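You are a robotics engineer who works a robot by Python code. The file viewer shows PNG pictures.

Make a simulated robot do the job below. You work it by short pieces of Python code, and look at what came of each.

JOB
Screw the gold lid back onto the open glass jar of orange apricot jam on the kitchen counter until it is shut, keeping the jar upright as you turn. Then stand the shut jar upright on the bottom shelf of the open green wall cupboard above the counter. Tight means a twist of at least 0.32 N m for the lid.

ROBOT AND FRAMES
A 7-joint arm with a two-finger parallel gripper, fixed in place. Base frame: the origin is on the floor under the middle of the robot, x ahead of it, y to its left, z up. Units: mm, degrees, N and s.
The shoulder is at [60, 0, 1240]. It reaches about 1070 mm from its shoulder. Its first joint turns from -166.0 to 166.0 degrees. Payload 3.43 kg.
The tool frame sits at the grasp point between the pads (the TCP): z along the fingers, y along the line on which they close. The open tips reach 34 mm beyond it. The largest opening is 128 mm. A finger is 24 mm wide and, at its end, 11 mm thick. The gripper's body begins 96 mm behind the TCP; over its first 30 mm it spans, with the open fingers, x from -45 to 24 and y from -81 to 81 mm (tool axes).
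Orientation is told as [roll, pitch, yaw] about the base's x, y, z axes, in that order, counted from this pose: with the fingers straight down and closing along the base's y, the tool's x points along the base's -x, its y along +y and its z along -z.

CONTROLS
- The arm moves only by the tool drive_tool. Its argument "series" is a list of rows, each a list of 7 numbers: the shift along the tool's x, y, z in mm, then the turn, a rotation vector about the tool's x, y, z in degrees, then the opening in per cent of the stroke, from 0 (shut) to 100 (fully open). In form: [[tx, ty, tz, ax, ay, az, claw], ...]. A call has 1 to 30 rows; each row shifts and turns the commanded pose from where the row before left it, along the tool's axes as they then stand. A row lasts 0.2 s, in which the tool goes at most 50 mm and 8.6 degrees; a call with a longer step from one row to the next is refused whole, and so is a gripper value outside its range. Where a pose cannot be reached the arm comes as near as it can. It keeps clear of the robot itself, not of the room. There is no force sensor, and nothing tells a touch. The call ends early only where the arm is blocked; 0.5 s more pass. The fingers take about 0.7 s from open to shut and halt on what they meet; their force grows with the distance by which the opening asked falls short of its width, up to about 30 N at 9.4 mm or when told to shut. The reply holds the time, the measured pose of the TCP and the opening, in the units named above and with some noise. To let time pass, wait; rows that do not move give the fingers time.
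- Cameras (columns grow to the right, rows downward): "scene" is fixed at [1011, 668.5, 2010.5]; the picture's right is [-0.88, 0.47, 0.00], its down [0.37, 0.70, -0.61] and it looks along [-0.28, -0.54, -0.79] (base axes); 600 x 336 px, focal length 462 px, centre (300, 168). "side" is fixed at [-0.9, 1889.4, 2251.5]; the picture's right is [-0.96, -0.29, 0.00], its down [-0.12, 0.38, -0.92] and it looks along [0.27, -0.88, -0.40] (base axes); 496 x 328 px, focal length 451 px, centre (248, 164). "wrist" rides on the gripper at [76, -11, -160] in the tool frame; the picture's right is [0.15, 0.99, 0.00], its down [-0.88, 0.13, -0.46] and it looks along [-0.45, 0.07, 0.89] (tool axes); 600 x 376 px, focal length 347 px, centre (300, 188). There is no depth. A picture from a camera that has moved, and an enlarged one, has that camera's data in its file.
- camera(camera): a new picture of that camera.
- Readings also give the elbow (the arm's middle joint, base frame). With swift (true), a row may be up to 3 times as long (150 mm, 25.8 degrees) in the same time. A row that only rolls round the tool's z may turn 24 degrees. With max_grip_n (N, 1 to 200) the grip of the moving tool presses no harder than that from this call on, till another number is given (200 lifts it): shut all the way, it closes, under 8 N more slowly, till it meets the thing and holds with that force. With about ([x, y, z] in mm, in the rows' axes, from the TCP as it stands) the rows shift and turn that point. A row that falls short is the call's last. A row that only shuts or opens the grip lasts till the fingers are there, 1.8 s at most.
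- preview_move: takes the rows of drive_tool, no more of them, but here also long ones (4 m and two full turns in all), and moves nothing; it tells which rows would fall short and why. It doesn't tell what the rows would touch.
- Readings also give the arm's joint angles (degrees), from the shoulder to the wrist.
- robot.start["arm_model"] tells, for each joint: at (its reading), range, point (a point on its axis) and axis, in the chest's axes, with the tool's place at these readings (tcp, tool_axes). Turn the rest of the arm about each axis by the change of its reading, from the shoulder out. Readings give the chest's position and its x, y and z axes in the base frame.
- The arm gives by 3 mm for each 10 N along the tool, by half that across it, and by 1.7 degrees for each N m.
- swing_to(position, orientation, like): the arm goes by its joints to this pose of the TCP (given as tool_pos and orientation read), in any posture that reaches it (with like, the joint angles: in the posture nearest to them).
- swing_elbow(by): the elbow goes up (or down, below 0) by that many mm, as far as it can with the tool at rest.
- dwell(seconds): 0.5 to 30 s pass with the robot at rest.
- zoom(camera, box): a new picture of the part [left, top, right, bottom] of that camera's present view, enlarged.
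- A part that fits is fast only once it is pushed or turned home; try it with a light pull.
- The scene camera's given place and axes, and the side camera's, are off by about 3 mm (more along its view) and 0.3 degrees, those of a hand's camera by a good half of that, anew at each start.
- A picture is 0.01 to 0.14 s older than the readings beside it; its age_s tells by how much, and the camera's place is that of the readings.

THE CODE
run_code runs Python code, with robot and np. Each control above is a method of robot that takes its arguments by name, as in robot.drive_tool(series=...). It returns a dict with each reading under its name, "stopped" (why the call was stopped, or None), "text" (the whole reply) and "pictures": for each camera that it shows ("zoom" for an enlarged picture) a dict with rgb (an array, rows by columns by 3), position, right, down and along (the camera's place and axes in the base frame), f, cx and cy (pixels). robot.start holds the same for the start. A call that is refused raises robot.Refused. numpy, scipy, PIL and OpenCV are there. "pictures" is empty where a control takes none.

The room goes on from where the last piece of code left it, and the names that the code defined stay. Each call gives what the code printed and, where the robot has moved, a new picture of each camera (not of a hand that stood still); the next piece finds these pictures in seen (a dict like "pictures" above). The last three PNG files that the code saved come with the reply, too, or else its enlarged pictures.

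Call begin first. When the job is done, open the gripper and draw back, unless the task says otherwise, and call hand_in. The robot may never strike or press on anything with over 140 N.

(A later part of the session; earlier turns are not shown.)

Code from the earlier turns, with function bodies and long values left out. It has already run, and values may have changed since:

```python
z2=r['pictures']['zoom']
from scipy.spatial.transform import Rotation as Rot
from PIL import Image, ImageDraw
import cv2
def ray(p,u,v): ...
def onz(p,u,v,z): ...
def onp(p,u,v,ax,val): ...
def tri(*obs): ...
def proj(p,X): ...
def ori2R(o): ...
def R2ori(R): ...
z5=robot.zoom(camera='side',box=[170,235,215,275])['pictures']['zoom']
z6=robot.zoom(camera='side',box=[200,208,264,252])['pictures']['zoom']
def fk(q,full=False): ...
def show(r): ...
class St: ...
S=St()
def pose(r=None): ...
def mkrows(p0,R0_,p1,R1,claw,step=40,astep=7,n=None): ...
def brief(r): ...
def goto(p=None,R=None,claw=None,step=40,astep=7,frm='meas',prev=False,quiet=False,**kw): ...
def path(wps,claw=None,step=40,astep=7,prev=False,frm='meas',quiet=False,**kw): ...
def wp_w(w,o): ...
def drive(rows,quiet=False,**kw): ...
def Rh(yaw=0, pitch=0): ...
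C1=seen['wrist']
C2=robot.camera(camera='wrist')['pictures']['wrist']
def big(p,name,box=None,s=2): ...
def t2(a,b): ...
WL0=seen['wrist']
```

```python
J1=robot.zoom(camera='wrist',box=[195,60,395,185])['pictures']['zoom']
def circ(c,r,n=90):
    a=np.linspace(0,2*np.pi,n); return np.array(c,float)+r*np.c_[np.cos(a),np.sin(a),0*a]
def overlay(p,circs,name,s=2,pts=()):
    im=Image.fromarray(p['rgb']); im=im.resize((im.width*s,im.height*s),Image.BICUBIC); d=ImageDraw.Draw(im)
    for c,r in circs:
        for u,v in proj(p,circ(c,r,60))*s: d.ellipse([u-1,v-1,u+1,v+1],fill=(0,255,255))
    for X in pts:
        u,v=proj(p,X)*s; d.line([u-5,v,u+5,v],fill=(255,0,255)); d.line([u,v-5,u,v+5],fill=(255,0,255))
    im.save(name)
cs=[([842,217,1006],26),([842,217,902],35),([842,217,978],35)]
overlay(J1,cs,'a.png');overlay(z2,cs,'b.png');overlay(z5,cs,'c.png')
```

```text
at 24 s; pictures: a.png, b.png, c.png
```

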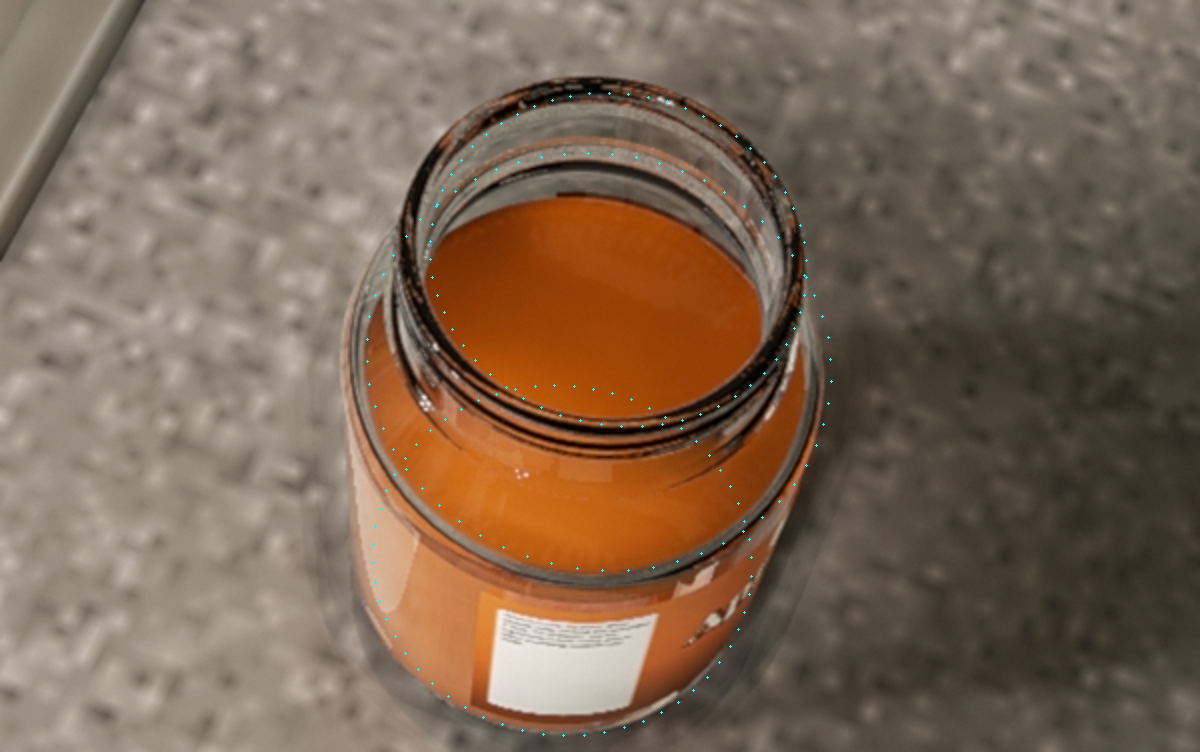

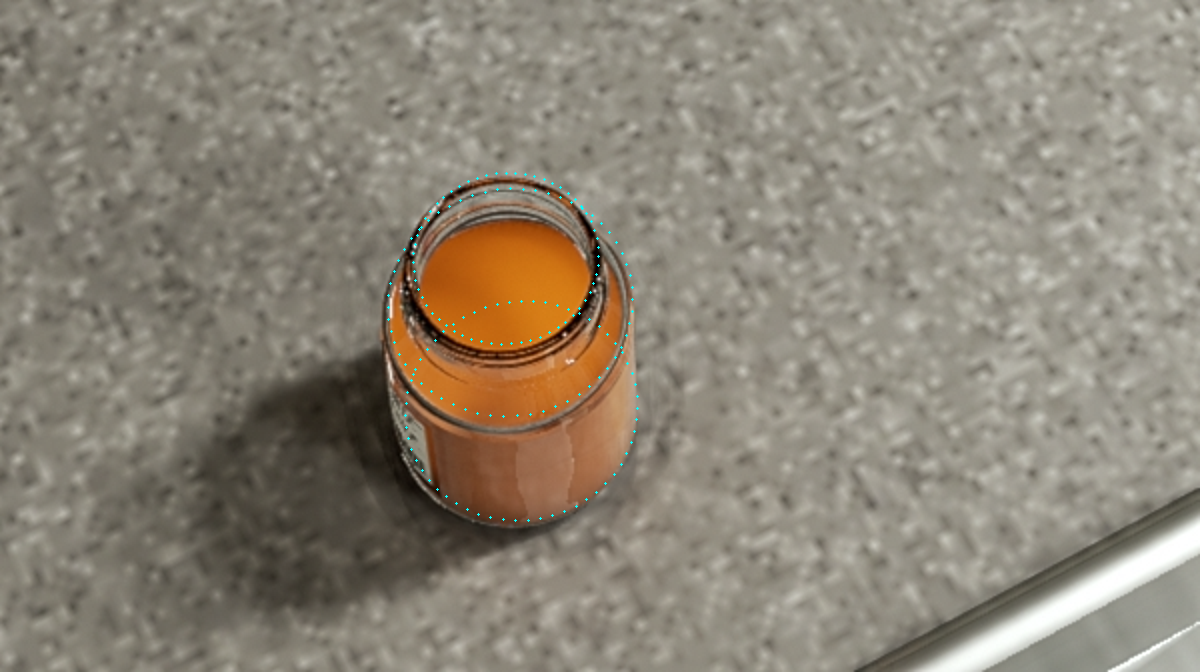

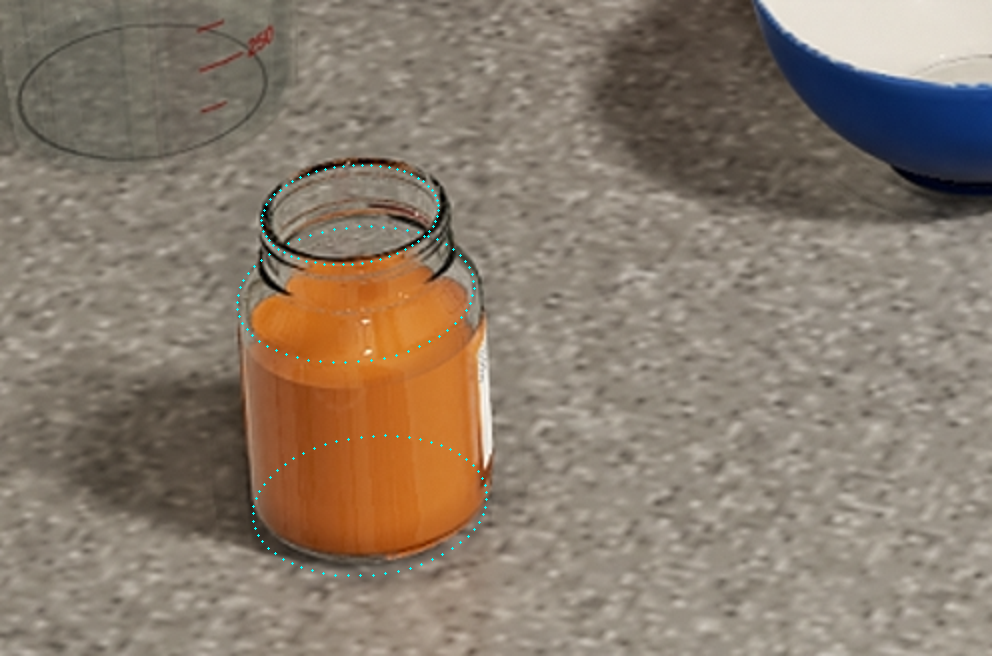

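```python
J1w=seen['wrist']
Rg=Rh(15,45); G=np.array([842.3,219,955])
path([(G-90*Rg[:,2],Rg)],step=25)
robot.dwell(seconds=0.5)
J2w=robot.camera(camera='wrist')['pictures']['wrist']
def plane_z(pa,pb,zr=(880,925),mask=None):
    sift=cv2.SIFT_create(contrastThreshold=0.01)
    ga=cv2.cvtColor(pa['rgb'],cv2.COLOR_RGB2GRAY);gb=cv2.cvtColor(pb['rgb'],cv2.COLOR_RGB2GRAY)
    ka,da=sift.detectAndCompute(ga,None);kb,db=sift.detectAndCompute(gb,None)
    ms=cv2.BFMatcher().knnMatch(da,db,k=2);out=[]
    for m,n in ms:
        if m.distance<0.75*n.distance:
            a=np.array(ka[m.queryIdx].pt)+.5;b=np.array(kb[m.trainIdx].pt)+.5
            x,e=tri((pa,*a),(pb,*b))
            if max(e)<2 and zr[0]<x[2]<zr[1]: out.append(x)
    return np.array(out)
X=plane_z(J1w,J2w); print(len(X),np.percentile(X[:,2],[10,25,50,75,90]))
path([(G,Rg)],step=15)
r=robot.dwell(seconds=0.5);S.r=r;brief(r)
```

```text
t 25.7 pos [777.7, 206.8, 1021.3] ori [-1.4, 44.9, -165.4] w 128.1 q [-61.9, 65.9, 73.4, 101.0, -36.4, -78.1, 135.2] elb [282.5, 335.5, 1070.4] 
505 [898.6  902.71 904.02 908.64 917.92]
t 28.7 pos [844.1, 214.4, 955.9] ori [0.1, 44.0, -165.3] w 128.1 q [-55.0, 64.6, 74.0, 84.8, -35.9, -67.4, 139.1] elb [320.5, 302.6, 1065.0] 
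t 29.2 pos [844.0, 214.4, 955.7] ori [0.0, 43.9, -165.4] w 128.1 q [-55.0, 64.6, 74.1, 84.8, -36.0, -67.5, 139.2] elb [320.5, 302.6, 1065.0]
at 29 s; pictures: scene, wrist, side
```

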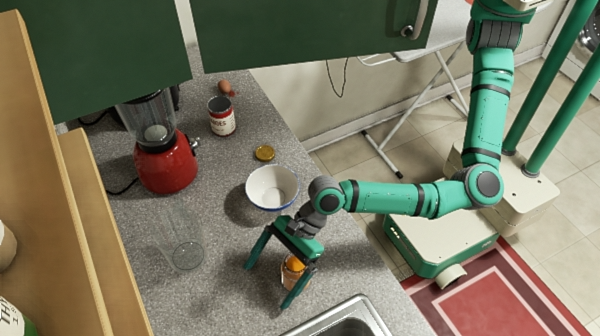

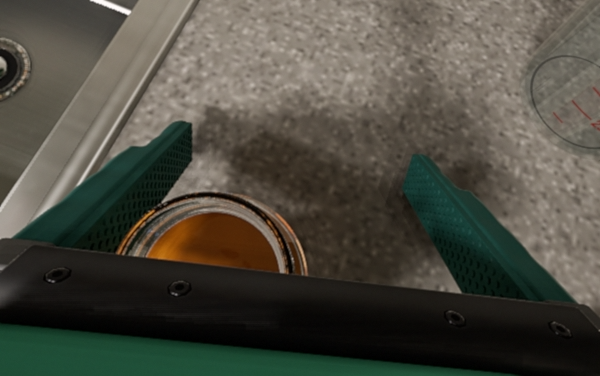

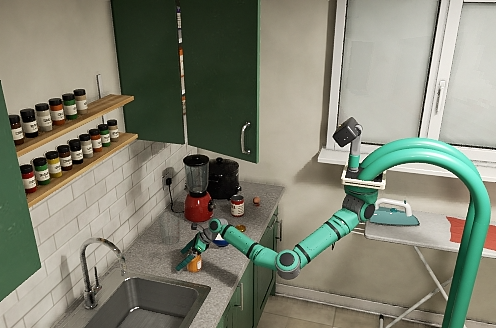

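```python
big(J2w,'a.png',s=1)
za=robot.zoom(camera='scene',box=[230,225,360,315])['pictures']['zoom']
zb=robot.zoom(camera='side',box=[165,230,225,280])['pictures']['zoom']
big(za,'b.png');big(zb,'c.png')
print(proj(J2w,[842.3,219,1006]))
```

```text
[317.67  88.89]
at 29 s; pictures: a.png, b.png, c.png
```

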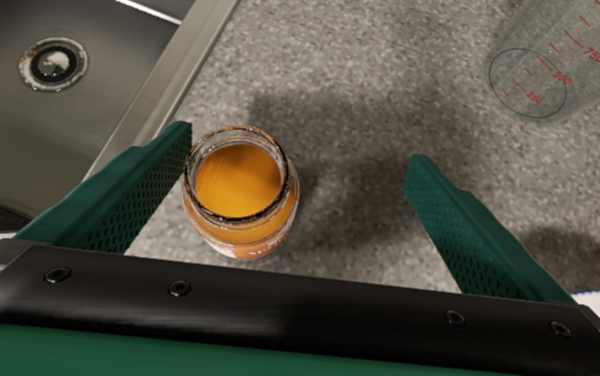

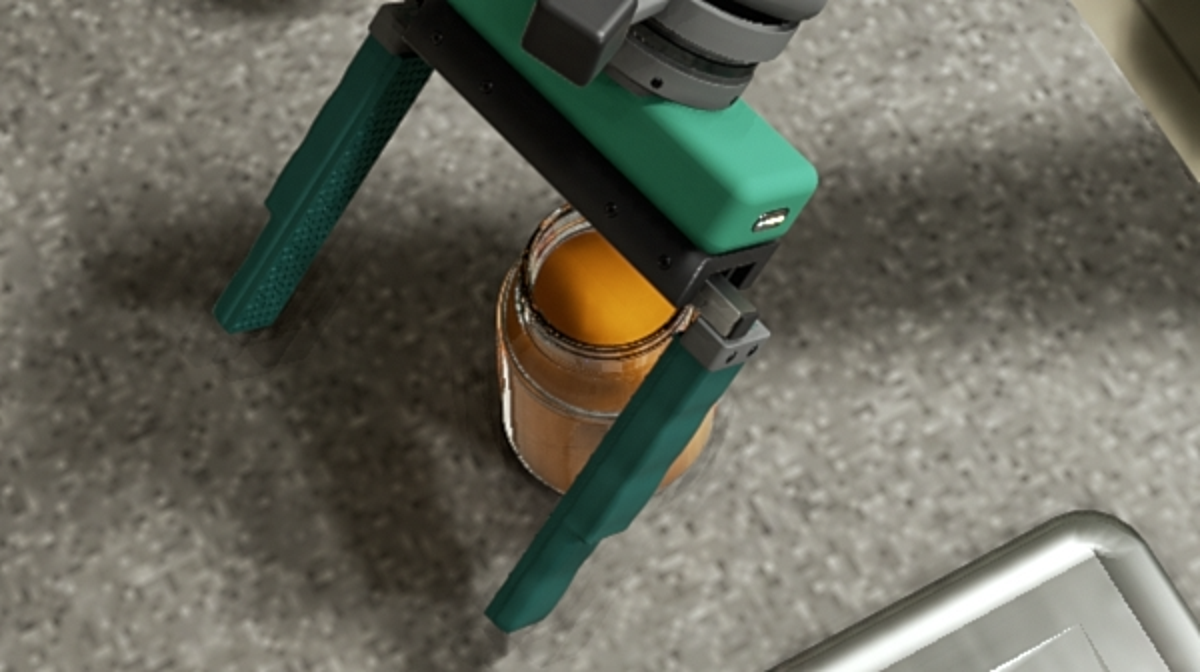

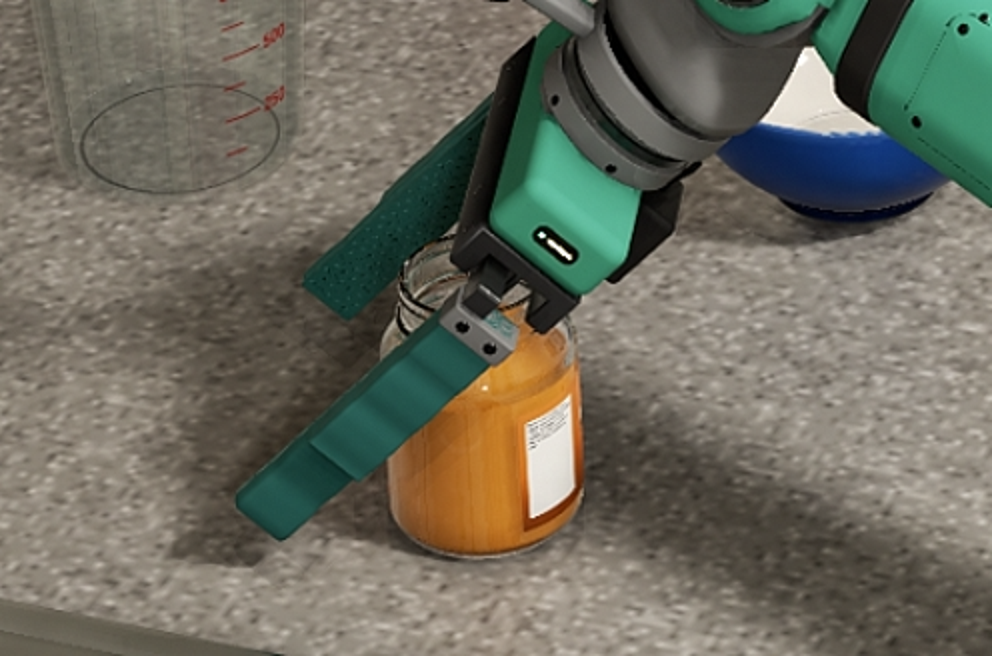

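```python
r=robot.dwell(seconds=0.5);S.r=r
p,R=pose()
path([(p-130*R[:,2],R)],step=15)
def settle(t=0.6):
    r=robot.dwell(seconds=t);S.r=r;brief(r);return r
settle()
J3=robot.camera(camera='wrist')['pictures']['wrist']
c=onz(J2w,237,172,1006);print(c)
u,v=proj(J3,c+[0,0,-30])
J3z=robot.zoom(camera='wrist',box=[int(u-100),int(v-63),int(u+100),int(v+62)])['pictures']['zoom']
cs=[(c,27.5),([c[0],c[1],903],35),([c[0],c[1],975],36)]
za=robot.zoom(camera='scene',box=[230,225,360,315])['pictures']['zoom']
overlay(J3z,cs,'a.png');overlay(za,cs,'b.png')
```

```text
t 31.9 pos [753.6, 192.2, 1044.6] ori [1.5, 45.0, -164.3] w 128.1 q [-63.5, 66.0, 71.8, 106.4, -38.6, -81.0, 133.7] elb [272.0, 343.6, 1075.0] 
t 32.5 pos [753.9, 191.9, 1044.6] ori [1.5, 45.0, -164.3] w 128.1 q [-63.5, 66.1, 71.8, 106.3, -38.7, -81.0, 133.7] elb [272.0, 343.6, 1075.0] 
[ 774.71  241.34 1006.  ]
at 32 s; pictures: scene, wrist, side, a.png, b.png
```

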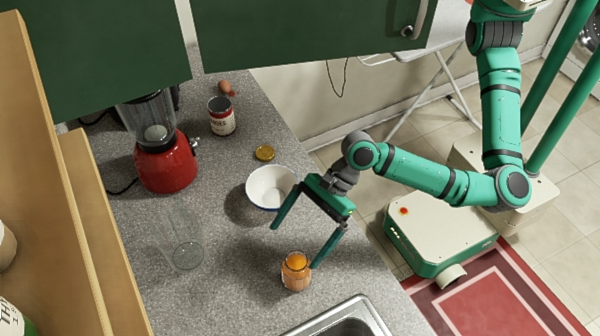

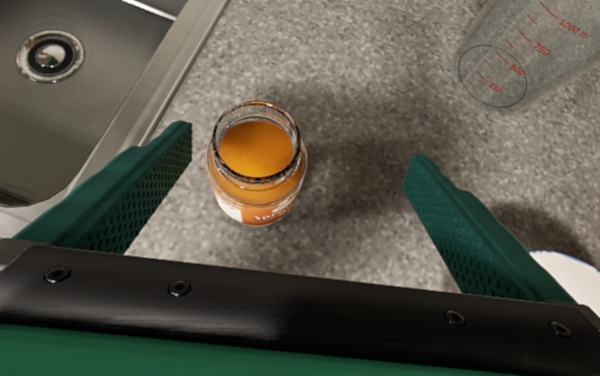

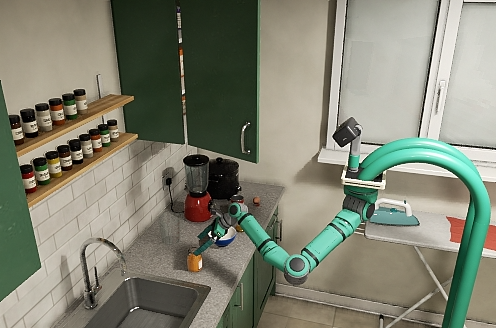

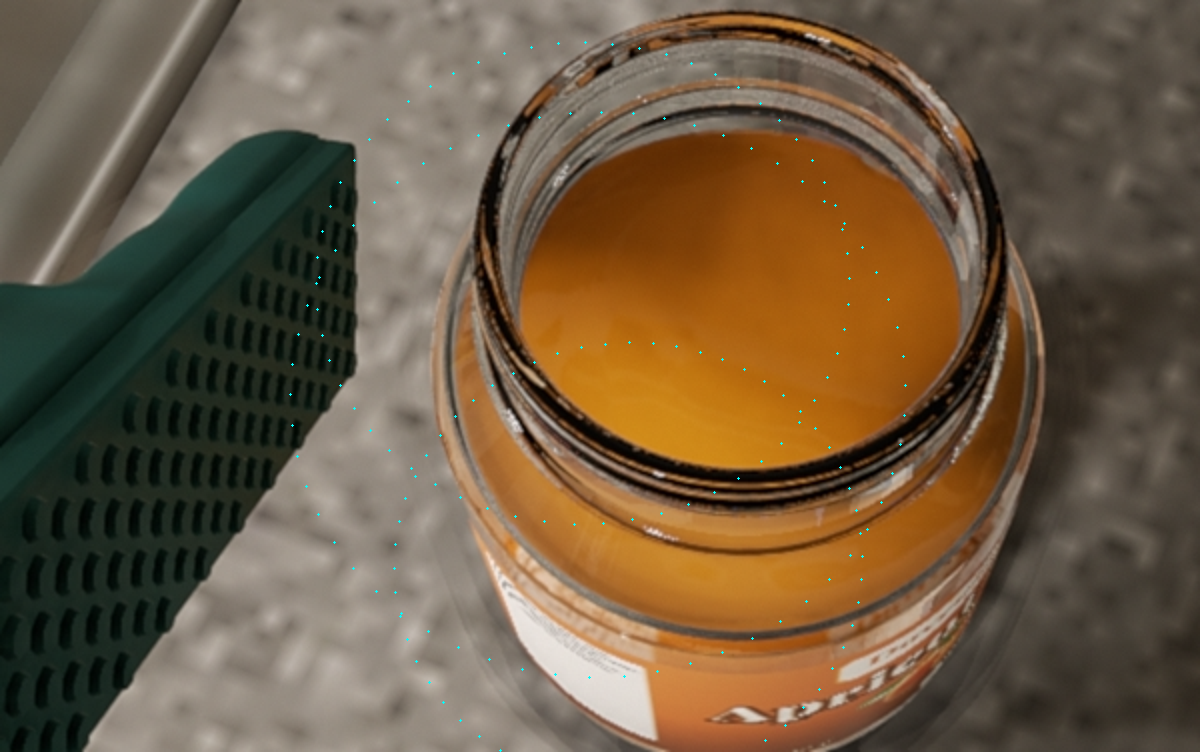

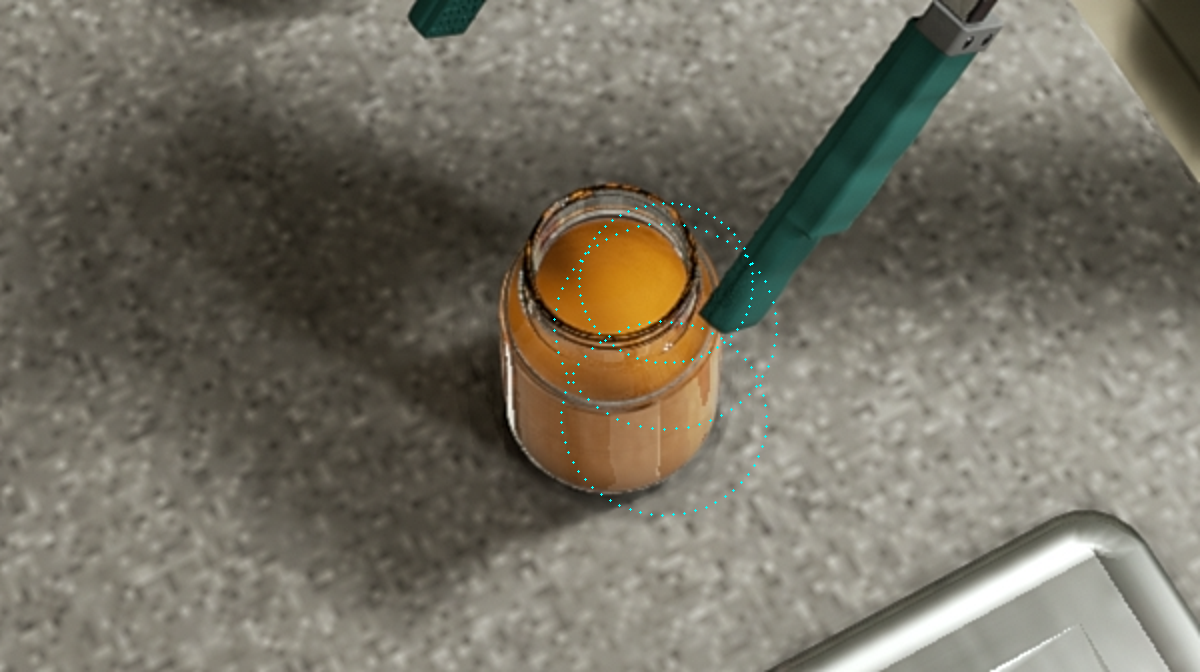

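```python
JC=onz(J3z,740/2,245/2,1006);print(JC, onz(za,611/2,262/2,1006))
def Rd(yaw): return ori2R([0,0,yaw])
path([([750,200,1100],Rh(15,55)),([770,222,1085],Rd(195))],prev=True)
path([([750,200,1100],Rh(15,55))],step=25);settle()
path([([770,222,1085],Rd(195))],step=25,astep=5);settle()
print(S.r['text'])
```

```text
[ 784.31  228.12 1006.  ] [ 787.03  226.92 1006.  ]
8 rows: every row is in reach
t 34.0 pos [751.4, 199.1, 1099.2] ori [0.0, 35.0, -165.1] w 128.1 q [-59.2, 74.0, 66.0, 99.4, -52.1, -90.7, 137.0] elb [307.8, 345.2, 1137.6] 
t 34.6 pos [751.5, 199.0, 1099.3] ori [0.1, 35.0, -165.1] w 128.1 q [-59.2, 74.0, 66.0, 99.5, -52.1, -90.7, 137.0] elb [307.8, 345.2, 1137.6] 
t 37.4 pos [771.4, 223.2, 1085.3] ori [-0.1, 0.1, -164.9] w 128.1 q [-43.3, 89.2, 73.6, 55.0, -80.5, -103.2, 154.3] elb [401.2, 272.0, 1246.0] 
t 38.0 pos [771.3, 223.6, 1085.4] ori [-0.1, 0.1, -164.8] w 128.1 q [-43.4, 89.1, 73.6, 55.1, -80.4, -103.2, 154.3] elb [401.2, 272.0, 1246.0] 
t: 38.0
tool_pos: [771.3, 223.6, 1085.4]
orientation: [-0.1, 0.1, -164.8]
gripper_width: 128.1
joint angles: [-43.4, 89.1, 73.6, 55.1, -80.4, -103.2, 154.3]
elbow: [401.2, 272.0, 1246.0]
chest position: [51.0, -17.8, 1243.2]
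chest axes: [[1.0, -0.0001, 0.0075], [0.0, 0.9999, 0.0143], [-0.0076, -0.0143, 0.9999]]
at 38 s; pictures: scene, wrist, side
```

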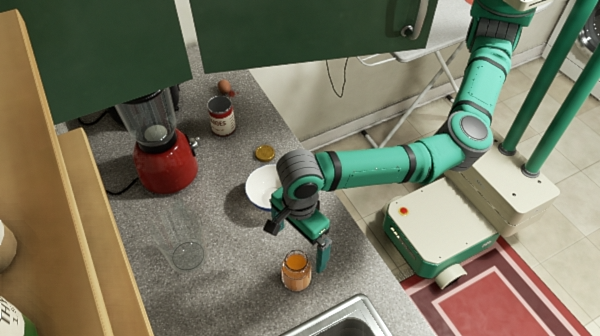

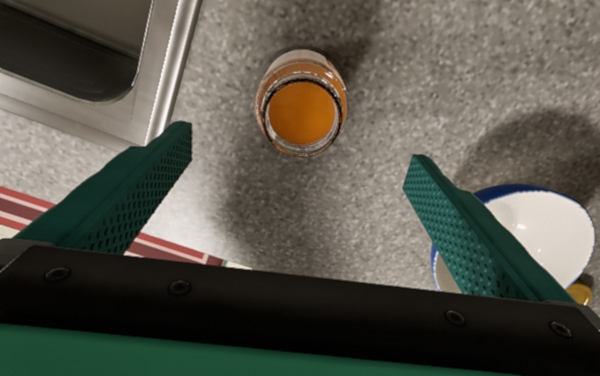

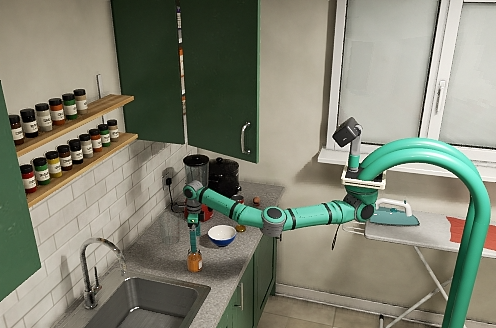

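```python
path([([785,227,1068],Rd(195))],step=15);settle()
def zoomat(X,half=60,cam='wrist'):
    p=robot.camera(camera=cam)['pictures'][cam]
    u,v=proj(p,X); H,W=p['rgb'].shape[:2]; hw=half*W/H
    u=np.clip(u,hw,W-hw);v=np.clip(v,half,H-half)
    return p,robot.zoom(camera=cam,box=[float(u-hw),float(v-half),float(u+hw),float(v+half)])['pictures']['zoom']
JV=[]
for k in range(4):
    if k: 
        drive([[0,0,0,0,0,-15,100]]*6,quiet=True); settle(1.0)
    JV.append(zoomat([785,227,1000],half=55))
cs=[([785,227,1006],27.5)]
def mosaic(ps,circs,name,pts=()):
    ims=[]
    for p in ps:
        overlay(p,circs,'/tmp/t.png',s=1,pts=pts); ims.append(np.array(Image.open('/tmp/t.png')))
    if len(ims)%2: ims.append(ims[0]*0)
    Image.fromarray(np.vstack([np.hstack(ims[i:i+2]) for i in range(0,len(ims),2)])).save(name)
mosaic([j[1] for j in JV],cs,'a.png')
for i in range(4):
    for j in range(i+1,4):
        X=plane_z(JV[i][0],JV[j][0]); print(i,j,len(X),np.percentile(X[:,2],[25,50,75]) if len(X) else '')
```

```text
t 38.8 pos [783.3, 226.1, 1066.2] ori [-0.1, 0.0, -164.9] w 128.1 q [-41.4, 88.3, 74.1, 50.8, -79.2, -101.5, 156.7] elb [415.2, 258.2, 1241.0] 
t 39.4 pos [783.1, 226.3, 1066.2] ori [-0.1, 0.1, -164.8] w 128.1 q [-41.5, 88.2, 74.1, 51.0, -79.2, -101.5, 156.6] elb [412.8, 260.8, 1237.1] 
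t 42.3 pos [784.0, 226.9, 1066.9] ori [-0.3, 0.2, -75.1] w 128.1 q [-40.5, 86.6, 69.6, 50.1, -74.8, -103.9, 67.7] elb [416.9, 252.0, 1228.0] 
t 44.9 pos [784.0, 226.0, 1066.2] ori [0.0, 0.1, 15.2] w 128.1 q [-39.8, 84.6, 64.7, 50.2, -70.1, -105.9, -21.8] elb [415.8, 250.4, 1215.5] 
t 47.5 pos [784.0, 226.7, 1066.4] ori [0.0, -0.2, 104.7] w 128.1 q [-40.0, 84.7, 65.1, 50.5, -70.3, -105.7, -111.5] elb [417.9, 250.9, 1216.2] 
0 1 797 [917.68 918.18 918.57]
0 2 467 [919.17 919.44 919.73]
0 3 514 [916.08 917.64 919.09]
1 2 681 [916.71 917.02 917.44]
1 3 534 [915.43 915.82 916.28]
2 3 541 [918.54 918.95 919.23]
at 47 s; pictures: scene, wrist, side, t.png, a.png
```

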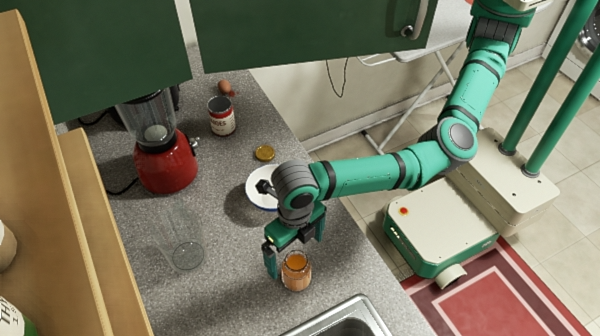

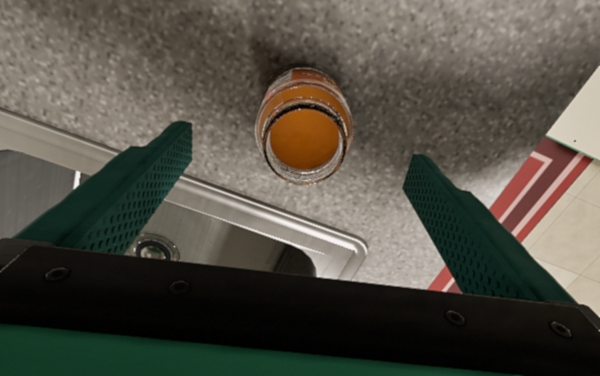

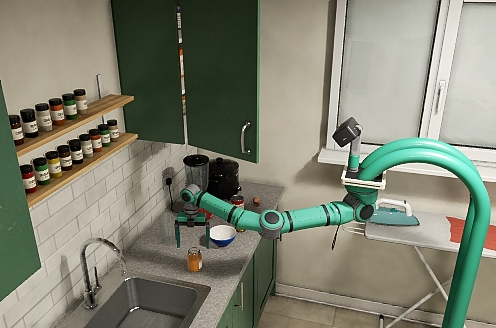

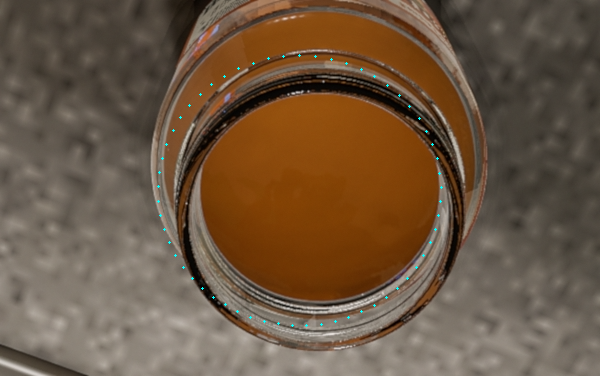

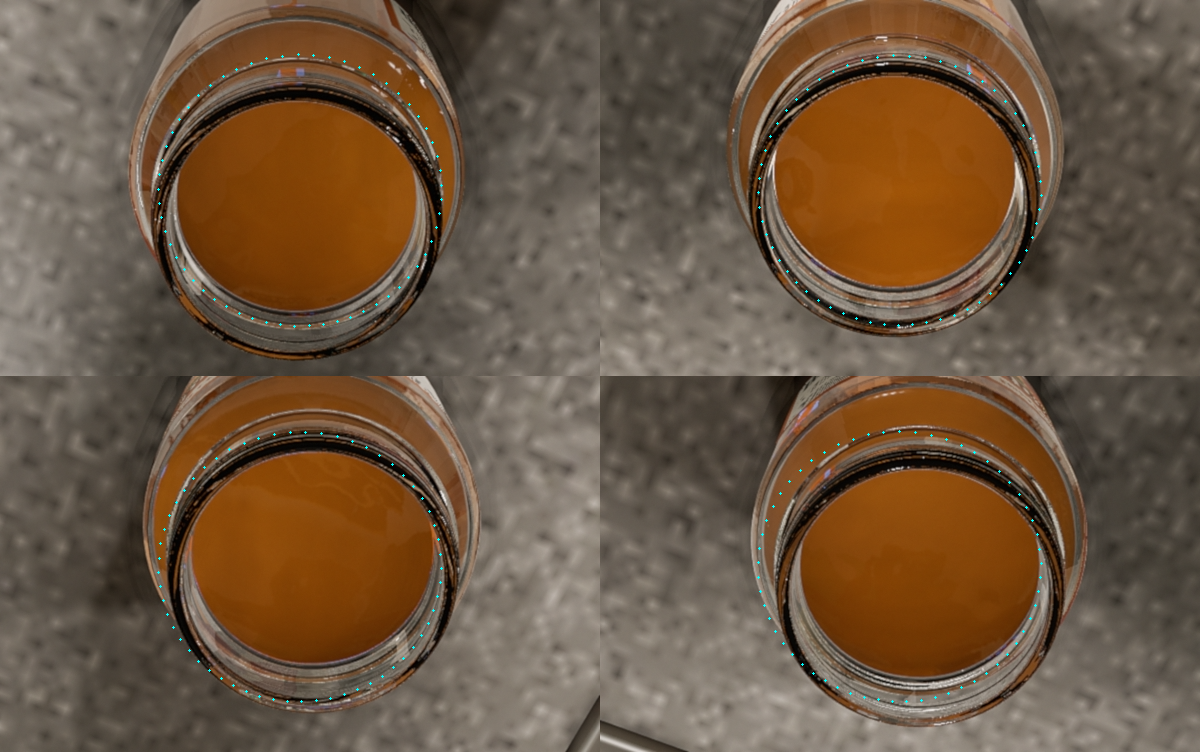

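```python
from scipy.optimize import least_squares
sift=cv2.SIFT_create(contrastThreshold=0.01)
def feats(p):
    if '_f' not in p:
        g=cv2.cvtColor(p['rgb'],cv2.COLOR_RGB2GRAY); k,d=sift.detectAndCompute(g,None)
        p['_f']=(np.array([x.pt for x in k])+.5,d)
    return p['_f']
def camR(p): return np.column_stack([p['right'],p['down'],p['along']])
def corr(p,x):
    R=Rot.from_matrix(camR(p)).as_matrix(); q=dict(p)
    q['position']=np.array(p['position'])+R@x[:3]; R2=R@Rot.from_rotvec(np.radians(x[3:6])).as_matrix()
    q['right'],q['down'],q['along']=R2.T; return q
def onzs(p,uv,z):
    d=np.c_[(uv[:,0]-p['cx'])/p['f'],(uv[:,1]-p['cy'])/p['f'],np.ones(len(uv))]@camR(p).T
    return p['position']+d*((z-p['position'][2])/d[:,2])[:,None]
def match(pa,pb):
    (ka,da),(kb,db)=feats(pa),feats(pb)
    ms=[m for m,n in cv2.BFMatcher().knnMatch(da,db,k=2) if m.distance<0.8*n.distance]
    a=ka[[m.queryIdx for m in ms]];b=kb[[m.trainIdx for m in ms]]
    ok=np.linalg.norm(onzs(pa,a,908)-onzs(pb,b,908),axis=1)<20
    a,b=a[ok],b[ok]
    if len(a)<15: return None
    H,inl=cv2.findHomography(a,b,cv2.RANSAC,1.0); inl=inl.ravel()>0
    if inl.sum()<15: return None
    i=np.random.default_rng(0).permutation(inl.sum())[:80]
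    return a[inl][i],b[inl][i]
def calib(V,verbose=True):
    M={}
    for i in range(len(V)):
        for j in range(i+1,len(V)):
            m=match(V[i],V[j])
            if m: M[i,j]=m
    def res(x):
        Q=[corr(corr(p,x[:6]),x[7+6*i:13+6*i]) for i,p in enumerate(V)]
        o=[((onzs(Q[i],a,x[6])-onzs(Q[j],b,x[6]))[:,:2]/0.4).ravel() for (i,j),(a,b) in M.items()]
        o.append(x[:3]/2.0);o.append(x[3:6]/0.2)
        o.append((x[7:].reshape(-1,6)/np.array([.4,.4,.4,.08,.08,.08])).ravel())
        return np.concatenate(o)
    x0=np.zeros(7+6*len(V));x0[6]=908
    s=least_squares(res,x0)
    if verbose:
        print({k:len(v[0]) for k,v in M.items()}); print('delta',s.x[:6],'zc',s.x[6],'rms',np.sqrt(np.mean(s.fun**2))); print(s.x[7:].reshape(-1,6))
        print('sd',np.sqrt(np.diag(np.linalg.inv(s.jac.T@s.jac)))[:7])
    return s.x
V=[J2w,J3]+[j[0] for j in JV]
xc=calib(V)
```

```text
{(0, 1): 80, (0, 2): 80, (0, 3): 80, (0, 4): 80, (0, 5): 80, (1, 2): 80, (1, 3): 80, (1, 4): 80, (1, 5): 80, (2, 3): 80, (2, 4): 80, (2, 5): 80, (3, 4): 80, (3, 5): 80, (4, 5): 80}
delta [-0.95 -0.85  2.19  0.14 -0.08  0.04] zc 913.563232877507 rms 0.41908291952276294
[[ 0.11  0.21 -1.05  0.03  0.05 -0.06]
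 [ 0.16 -0.17 -0.64  0.05 -0.03  0.1 ]
 [ 0.19 -0.65  1.16  0.04 -0.06 -0.  ]
 [-0.26  0.3   0.19 -0.02  0.06  0.05]
 [ 0.35  0.07  0.23  0.01 -0.03  0.01]
 [-0.59  0.21  0.19 -0.09 -0.01 -0.09]]
sd [0.2  0.28 1.45 0.04 0.04 0.08 1.  ]
at 47 s; pictures: none, as the robot has not moved
```

```python
DX=xc[:6]; ZC=xc[6]
def cw(p): return corr(p,DX)
def fitc(obs,x0,fixz=None,fixr=None):
    def res(x):
        o=[];z=fixz if fixz is not None else x[2]; r=fixr if fixr is not None else x[3]
        for p,uv in obs:
            P=onzs(p,np.array(uv,float),z); o.append(np.linalg.norm(P[:,:2]-x[:2],axis=1)-r)
        return np.concatenate(o)
    s=least_squares(res,np.array(x0,float),loss='soft_l1',f_scale=0.3); return s.x,np.sqrt(np.mean(s.fun**2))
obs=[(cw(JV[0][1]),[(156,225),(442,215),(298,360),(298,86)]),(cw(JV[1][1]),[(150,205),(436,195),(293,336),(293,63)]),(cw(JV[2][1]),[(168,200),(456,195),(313,335),(312,60)]),(cw(JV[3][1]),[(177,215),(463,210),(320,350),(320,77)])]
xj,e=fitc(obs,[785,227,1010,27]);print(xj,e)
for o in obs: print(fitc([o],xj,fixz=xj[2]))
o5=(cw(J3z),np.array([(476,240),(1005,255),(735,11),(745,484)])/2)
print(fitc([o5],xj,fixz=xj[2])); print(fitc(obs+[o5],xj))
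cs=[(xj[:3],xj[3]),([xj[0],xj[1],ZC],33),([xj[0],xj[1],ZC+72],35)]
mosaic([cw(j[1]) for j in JV],cs[:1],'a.png'); overlay(cw(J3z),cs,'b.png'); overlay(cw(J3),cs,'c.png')
```

```text
[ 782.15  227.17 1012.86   26.95] 0.3353431687817235
(array([ 781.7 ,  227.14, 1012.86,   27.13]), np.float64(0.14821772934096836))
(array([ 781.93,  227.6 , 1013.44,   26.82]), np.float64(0.021555770791656655))
(array([ 782.59,  226.98, 1012.25,   26.95]), np.float64(0.03381269735372916))
(array([ 782.23,  226.94, 1012.86,   27.  ]), np.float64(0.11315892419140132))
(array([ 782.89,  228.06, 1012.86,   26.63]), np.float64(0.17143189981866316))
(array([ 782.18,  227.33, 1013.35,   26.88]), np.float64(0.45600063985619177))
at 47 s; pictures: a.png, b.png, c.png
```

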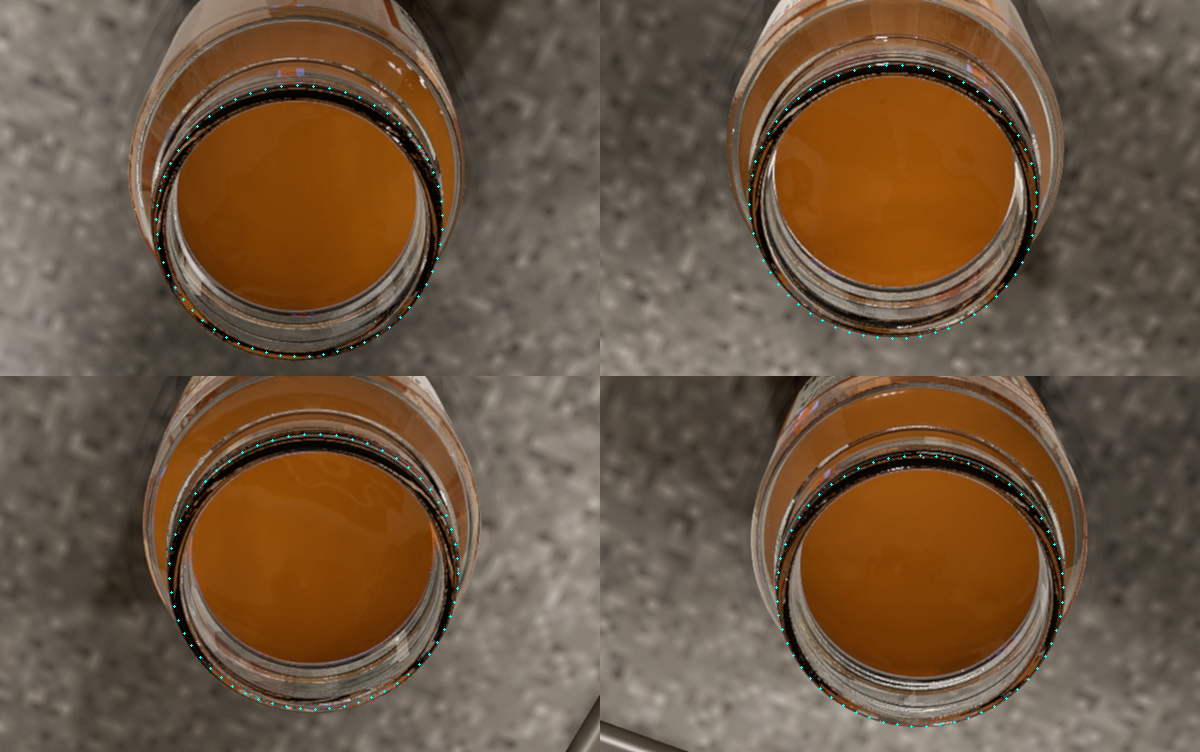

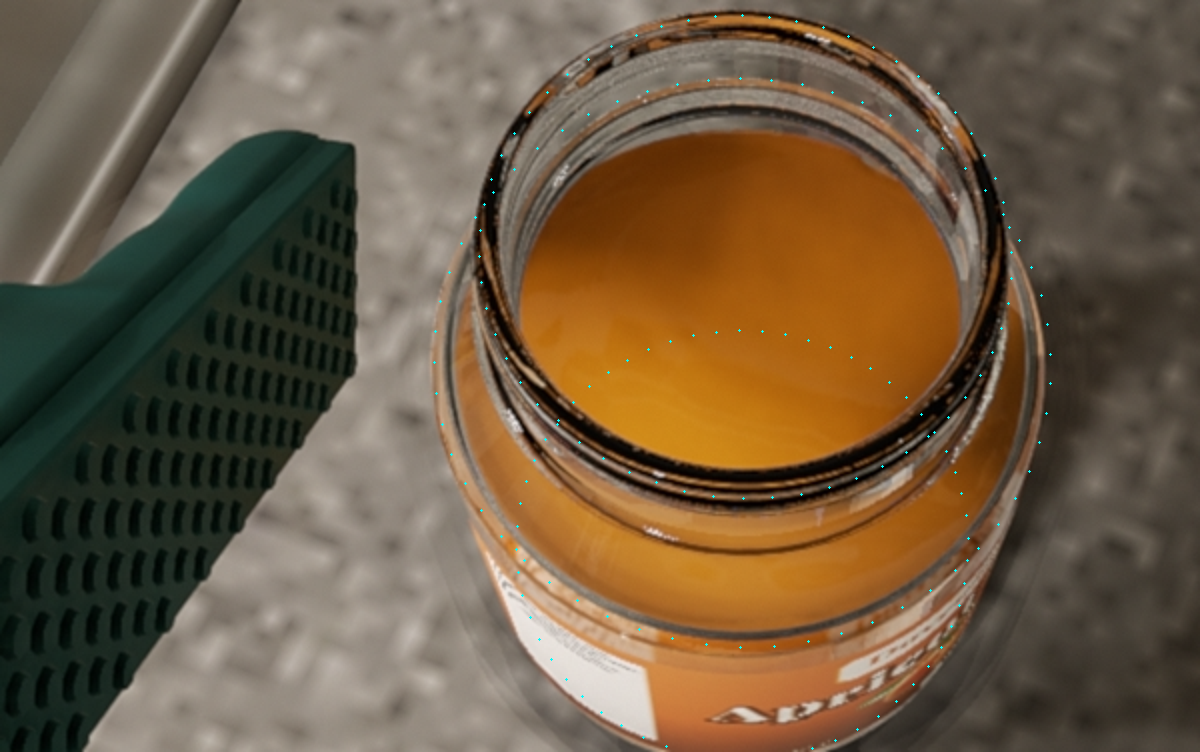

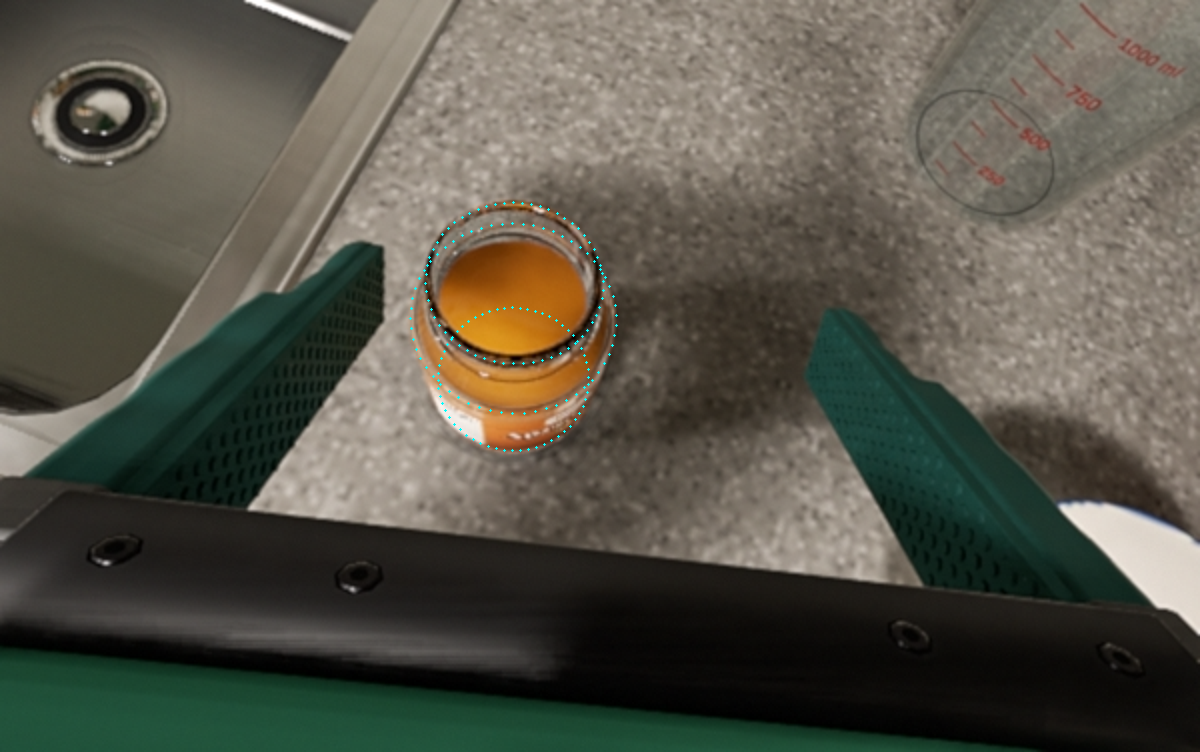

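```python
JAR=xj[:3].copy()
wps=[([720,100,1070],Rd(100)),([684,-180,1050],Rd(90))]
path(wps,prev=True)
path(wps,step=35);settle()
LV=[zoomat([684,-180,925],half=50)]
path([([684,-180,1000],Rd(90))],step=20);settle()
LV.append(zoomat([684,-180,925],half=50))
mosaic([cw(j[1]) for j in LV],[([684,-180,925],30)],'a.png')
```

```text
12 rows: every row is in reach
t 51.4 pos [682.6, -181.7, 1050.7] ori [0.2, 0.3, 90.3] w 128.1 q [-25.2, 87.4, 79.2, 86.2, -87.9, -100.0, -151.1] elb [469.1, 150.3, 1227.2] 
t 52.0 pos [682.6, -181.6, 1050.8] ori [0.2, 0.3, 90.3] w 128.1 q [-25.2, 87.4, 79.2, 86.2, -87.9, -100.0, -151.1] elb [469.1, 150.3, 1227.2] 
t 52.9 pos [685.8, -180.7, 1002.4] ori [-0.1, -0.3, 90.0] w 128.1 q [-25.2, 84.6, 82.5, 86.0, -84.8, -96.7, -150.0] elb [468.7, 146.8, 1205.7] 
t 53.5 pos [685.8, -180.5, 1002.7] ori [-0.1, -0.3, 90.0] w 128.1 q [-25.3, 84.6, 82.5, 86.0, -84.7, -96.7, -150.0] elb [468.7, 146.8, 1205.7]
at 54 s; pictures: scene, wrist, side, t.png, a.png
```

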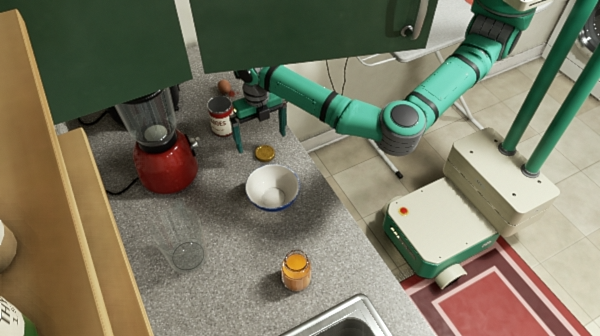

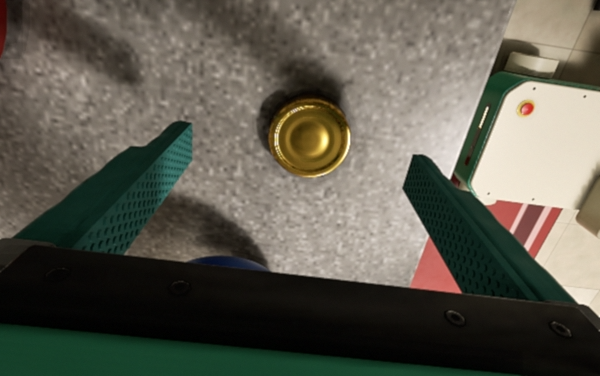

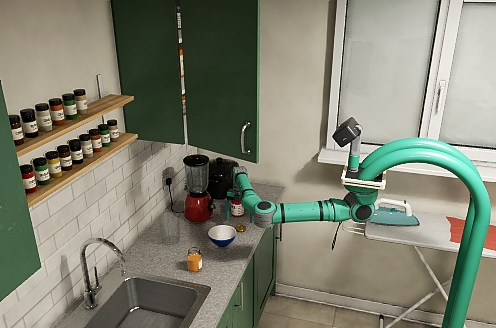

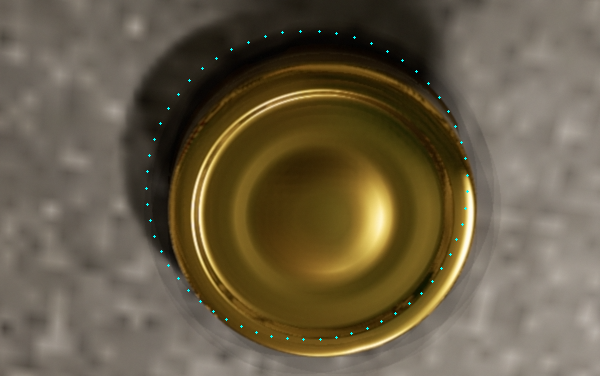

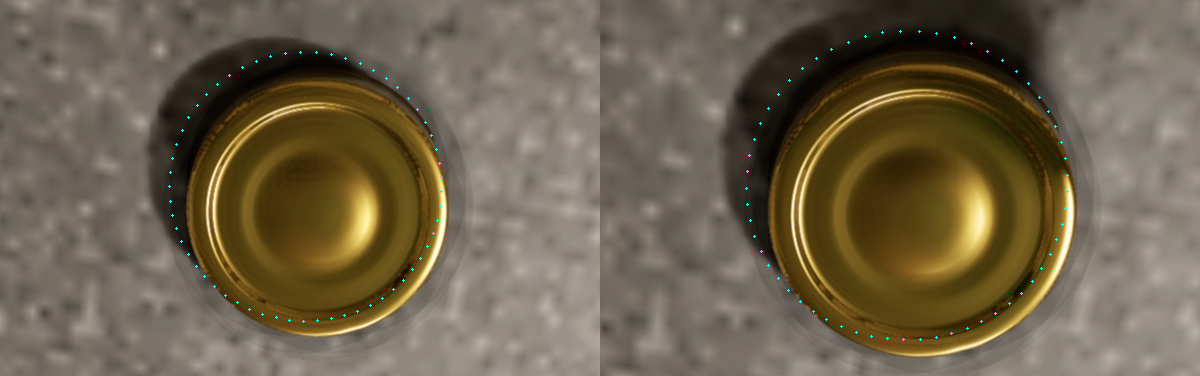

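```python
drive([[0,0,0,0,0,15,100]]*6,quiet=True); settle(1.0)
LV.append(zoomat([682,-177,925],half=50))
drive([[0,0,0,0,0,15,100]]*6,quiet=True); settle(1.0)
LV.append(zoomat([682,-177,925],half=50))
mosaic([cw(j[1]) for j in LV],[],'a.png')
xc2=calib([j[0] for j in LV]+[J2w,J3]+[j[0] for j in JV])
```

```text
t 56.2 pos [688.5, -179.1, 1000.7] ori [-0.1, -0.3, 0.1] w 128.1 q [-25.7, 86.2, 84.5, 86.0, -86.3, -94.6, -60.2] elb [468.1, 147.8, 1214.6] 
t 58.8 pos [688.2, -179.2, 1000.8] ori [0.1, 0.3, -89.9] w 128.1 q [-25.6, 87.4, 86.0, 85.9, -87.6, -93.5, 29.8] elb [468.8, 151.9, 1223.1] 
{(0, 1): 80, (0, 2): 80, (0, 3): 80, (1, 2): 80, (1, 3): 80, (2, 3): 80, (4, 5): 80, (4, 6): 80, (4, 7): 80, (4, 8): 80, (4, 9): 80, (5, 6): 80, (5, 7): 80, (5, 8): 80, (5, 9): 80, (6, 7): 80, (6, 8): 80, (6, 9): 80, (7, 8): 80, (7, 9): 80, (8, 9): 80}
delta [-0.85 -0.7   1.99  0.14 -0.07  0.04] zc 912.9777752708542 rms 0.41512008623066876
[[ 0.18 -0.07  0.33  0.04  0.04  0.02]
 [ 0.17 -0.08  0.04  0.02  0.01 -0.  ]
 [ 0.21  0.71 -0.38 -0.03 -0.01  0.05]
 [-0.11  0.18  0.18 -0.05  0.02 -0.07]
 [ 0.06  0.19 -0.99  0.03  0.04 -0.06]
 [ 0.11 -0.15 -0.66  0.05 -0.03  0.1 ]
 [ 0.14 -0.83  1.11  0.04 -0.07 -0.  ]
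 [-0.35  0.13  0.15 -0.02  0.05  0.05]
 [ 0.23 -0.12  0.18  0.02 -0.04  0.01]
 [-0.68  0.02  0.13 -0.08 -0.02 -0.09]]
sd [0.17 0.24 1.16 0.03 0.04 0.08 0.76]
at 59 s; pictures: scene, wrist, side, t.png, a.png
```

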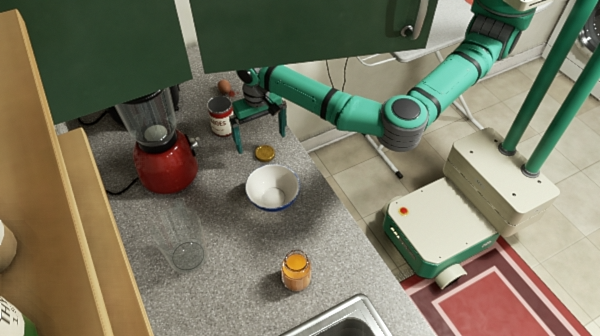

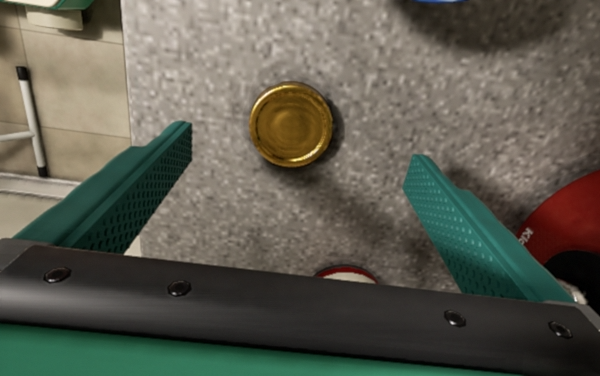

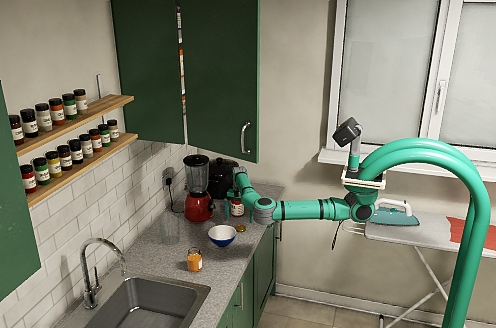

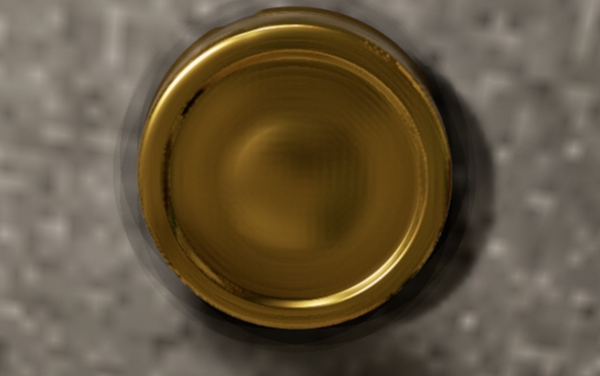

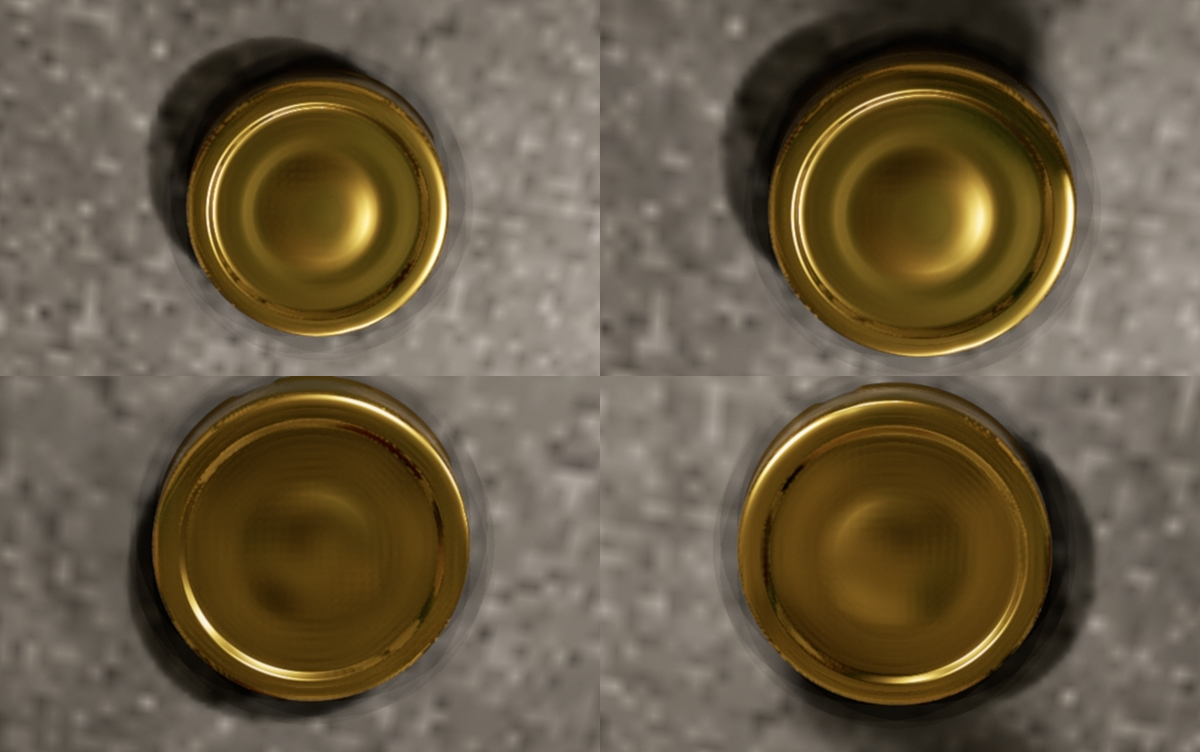

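```python
DX=xc2[:6];ZC=xc2[6]
obs=[(cw(LV[0][1]),[(186,210),(448,208),(317,336),(222,298),(410,298)]),(cw(LV[1][1]),[(168,212),(477,208),(322,356)]),(cw(LV[2][1]),[(152,172),(470,168),(312,326)]),(cw(LV[3][1]),[(137,175),(453,172),(295,329)])]
xl,e=fitc(obs,[682,-177,925,29]);print(xl,e)
for o in obs: print(fitc([o],xl,fixz=xl[2]))
mosaic([cw(j[1]) for j in LV],[(xl[:3],xl[3]),([xl[0],xl[1],ZC],xl[3])],'a.png')
overlay(z6,[(xl[:3],xl[3]),([xl[0],xl[1],ZC],xl[3])],'b.png')
```

```text
[ 680.26 -175.85  924.14   29.26] 0.4485084737655413
(array([ 680.71, -175.41,  924.14,   29.21]), np.float64(0.09156126524304604))
(array([ 680.21, -175.67,  924.14,   29.25]), np.float64(2.89715977246949e-06))
(array([ 679.58, -176.51,  924.14,   29.16]), np.float64(1.3476657489447349e-06))
(array([ 679.81, -175.73,  924.14,   29.31]), np.float64(5.33149840295365e-07))
at 59 s; pictures: t.png, a.png, b.png
```

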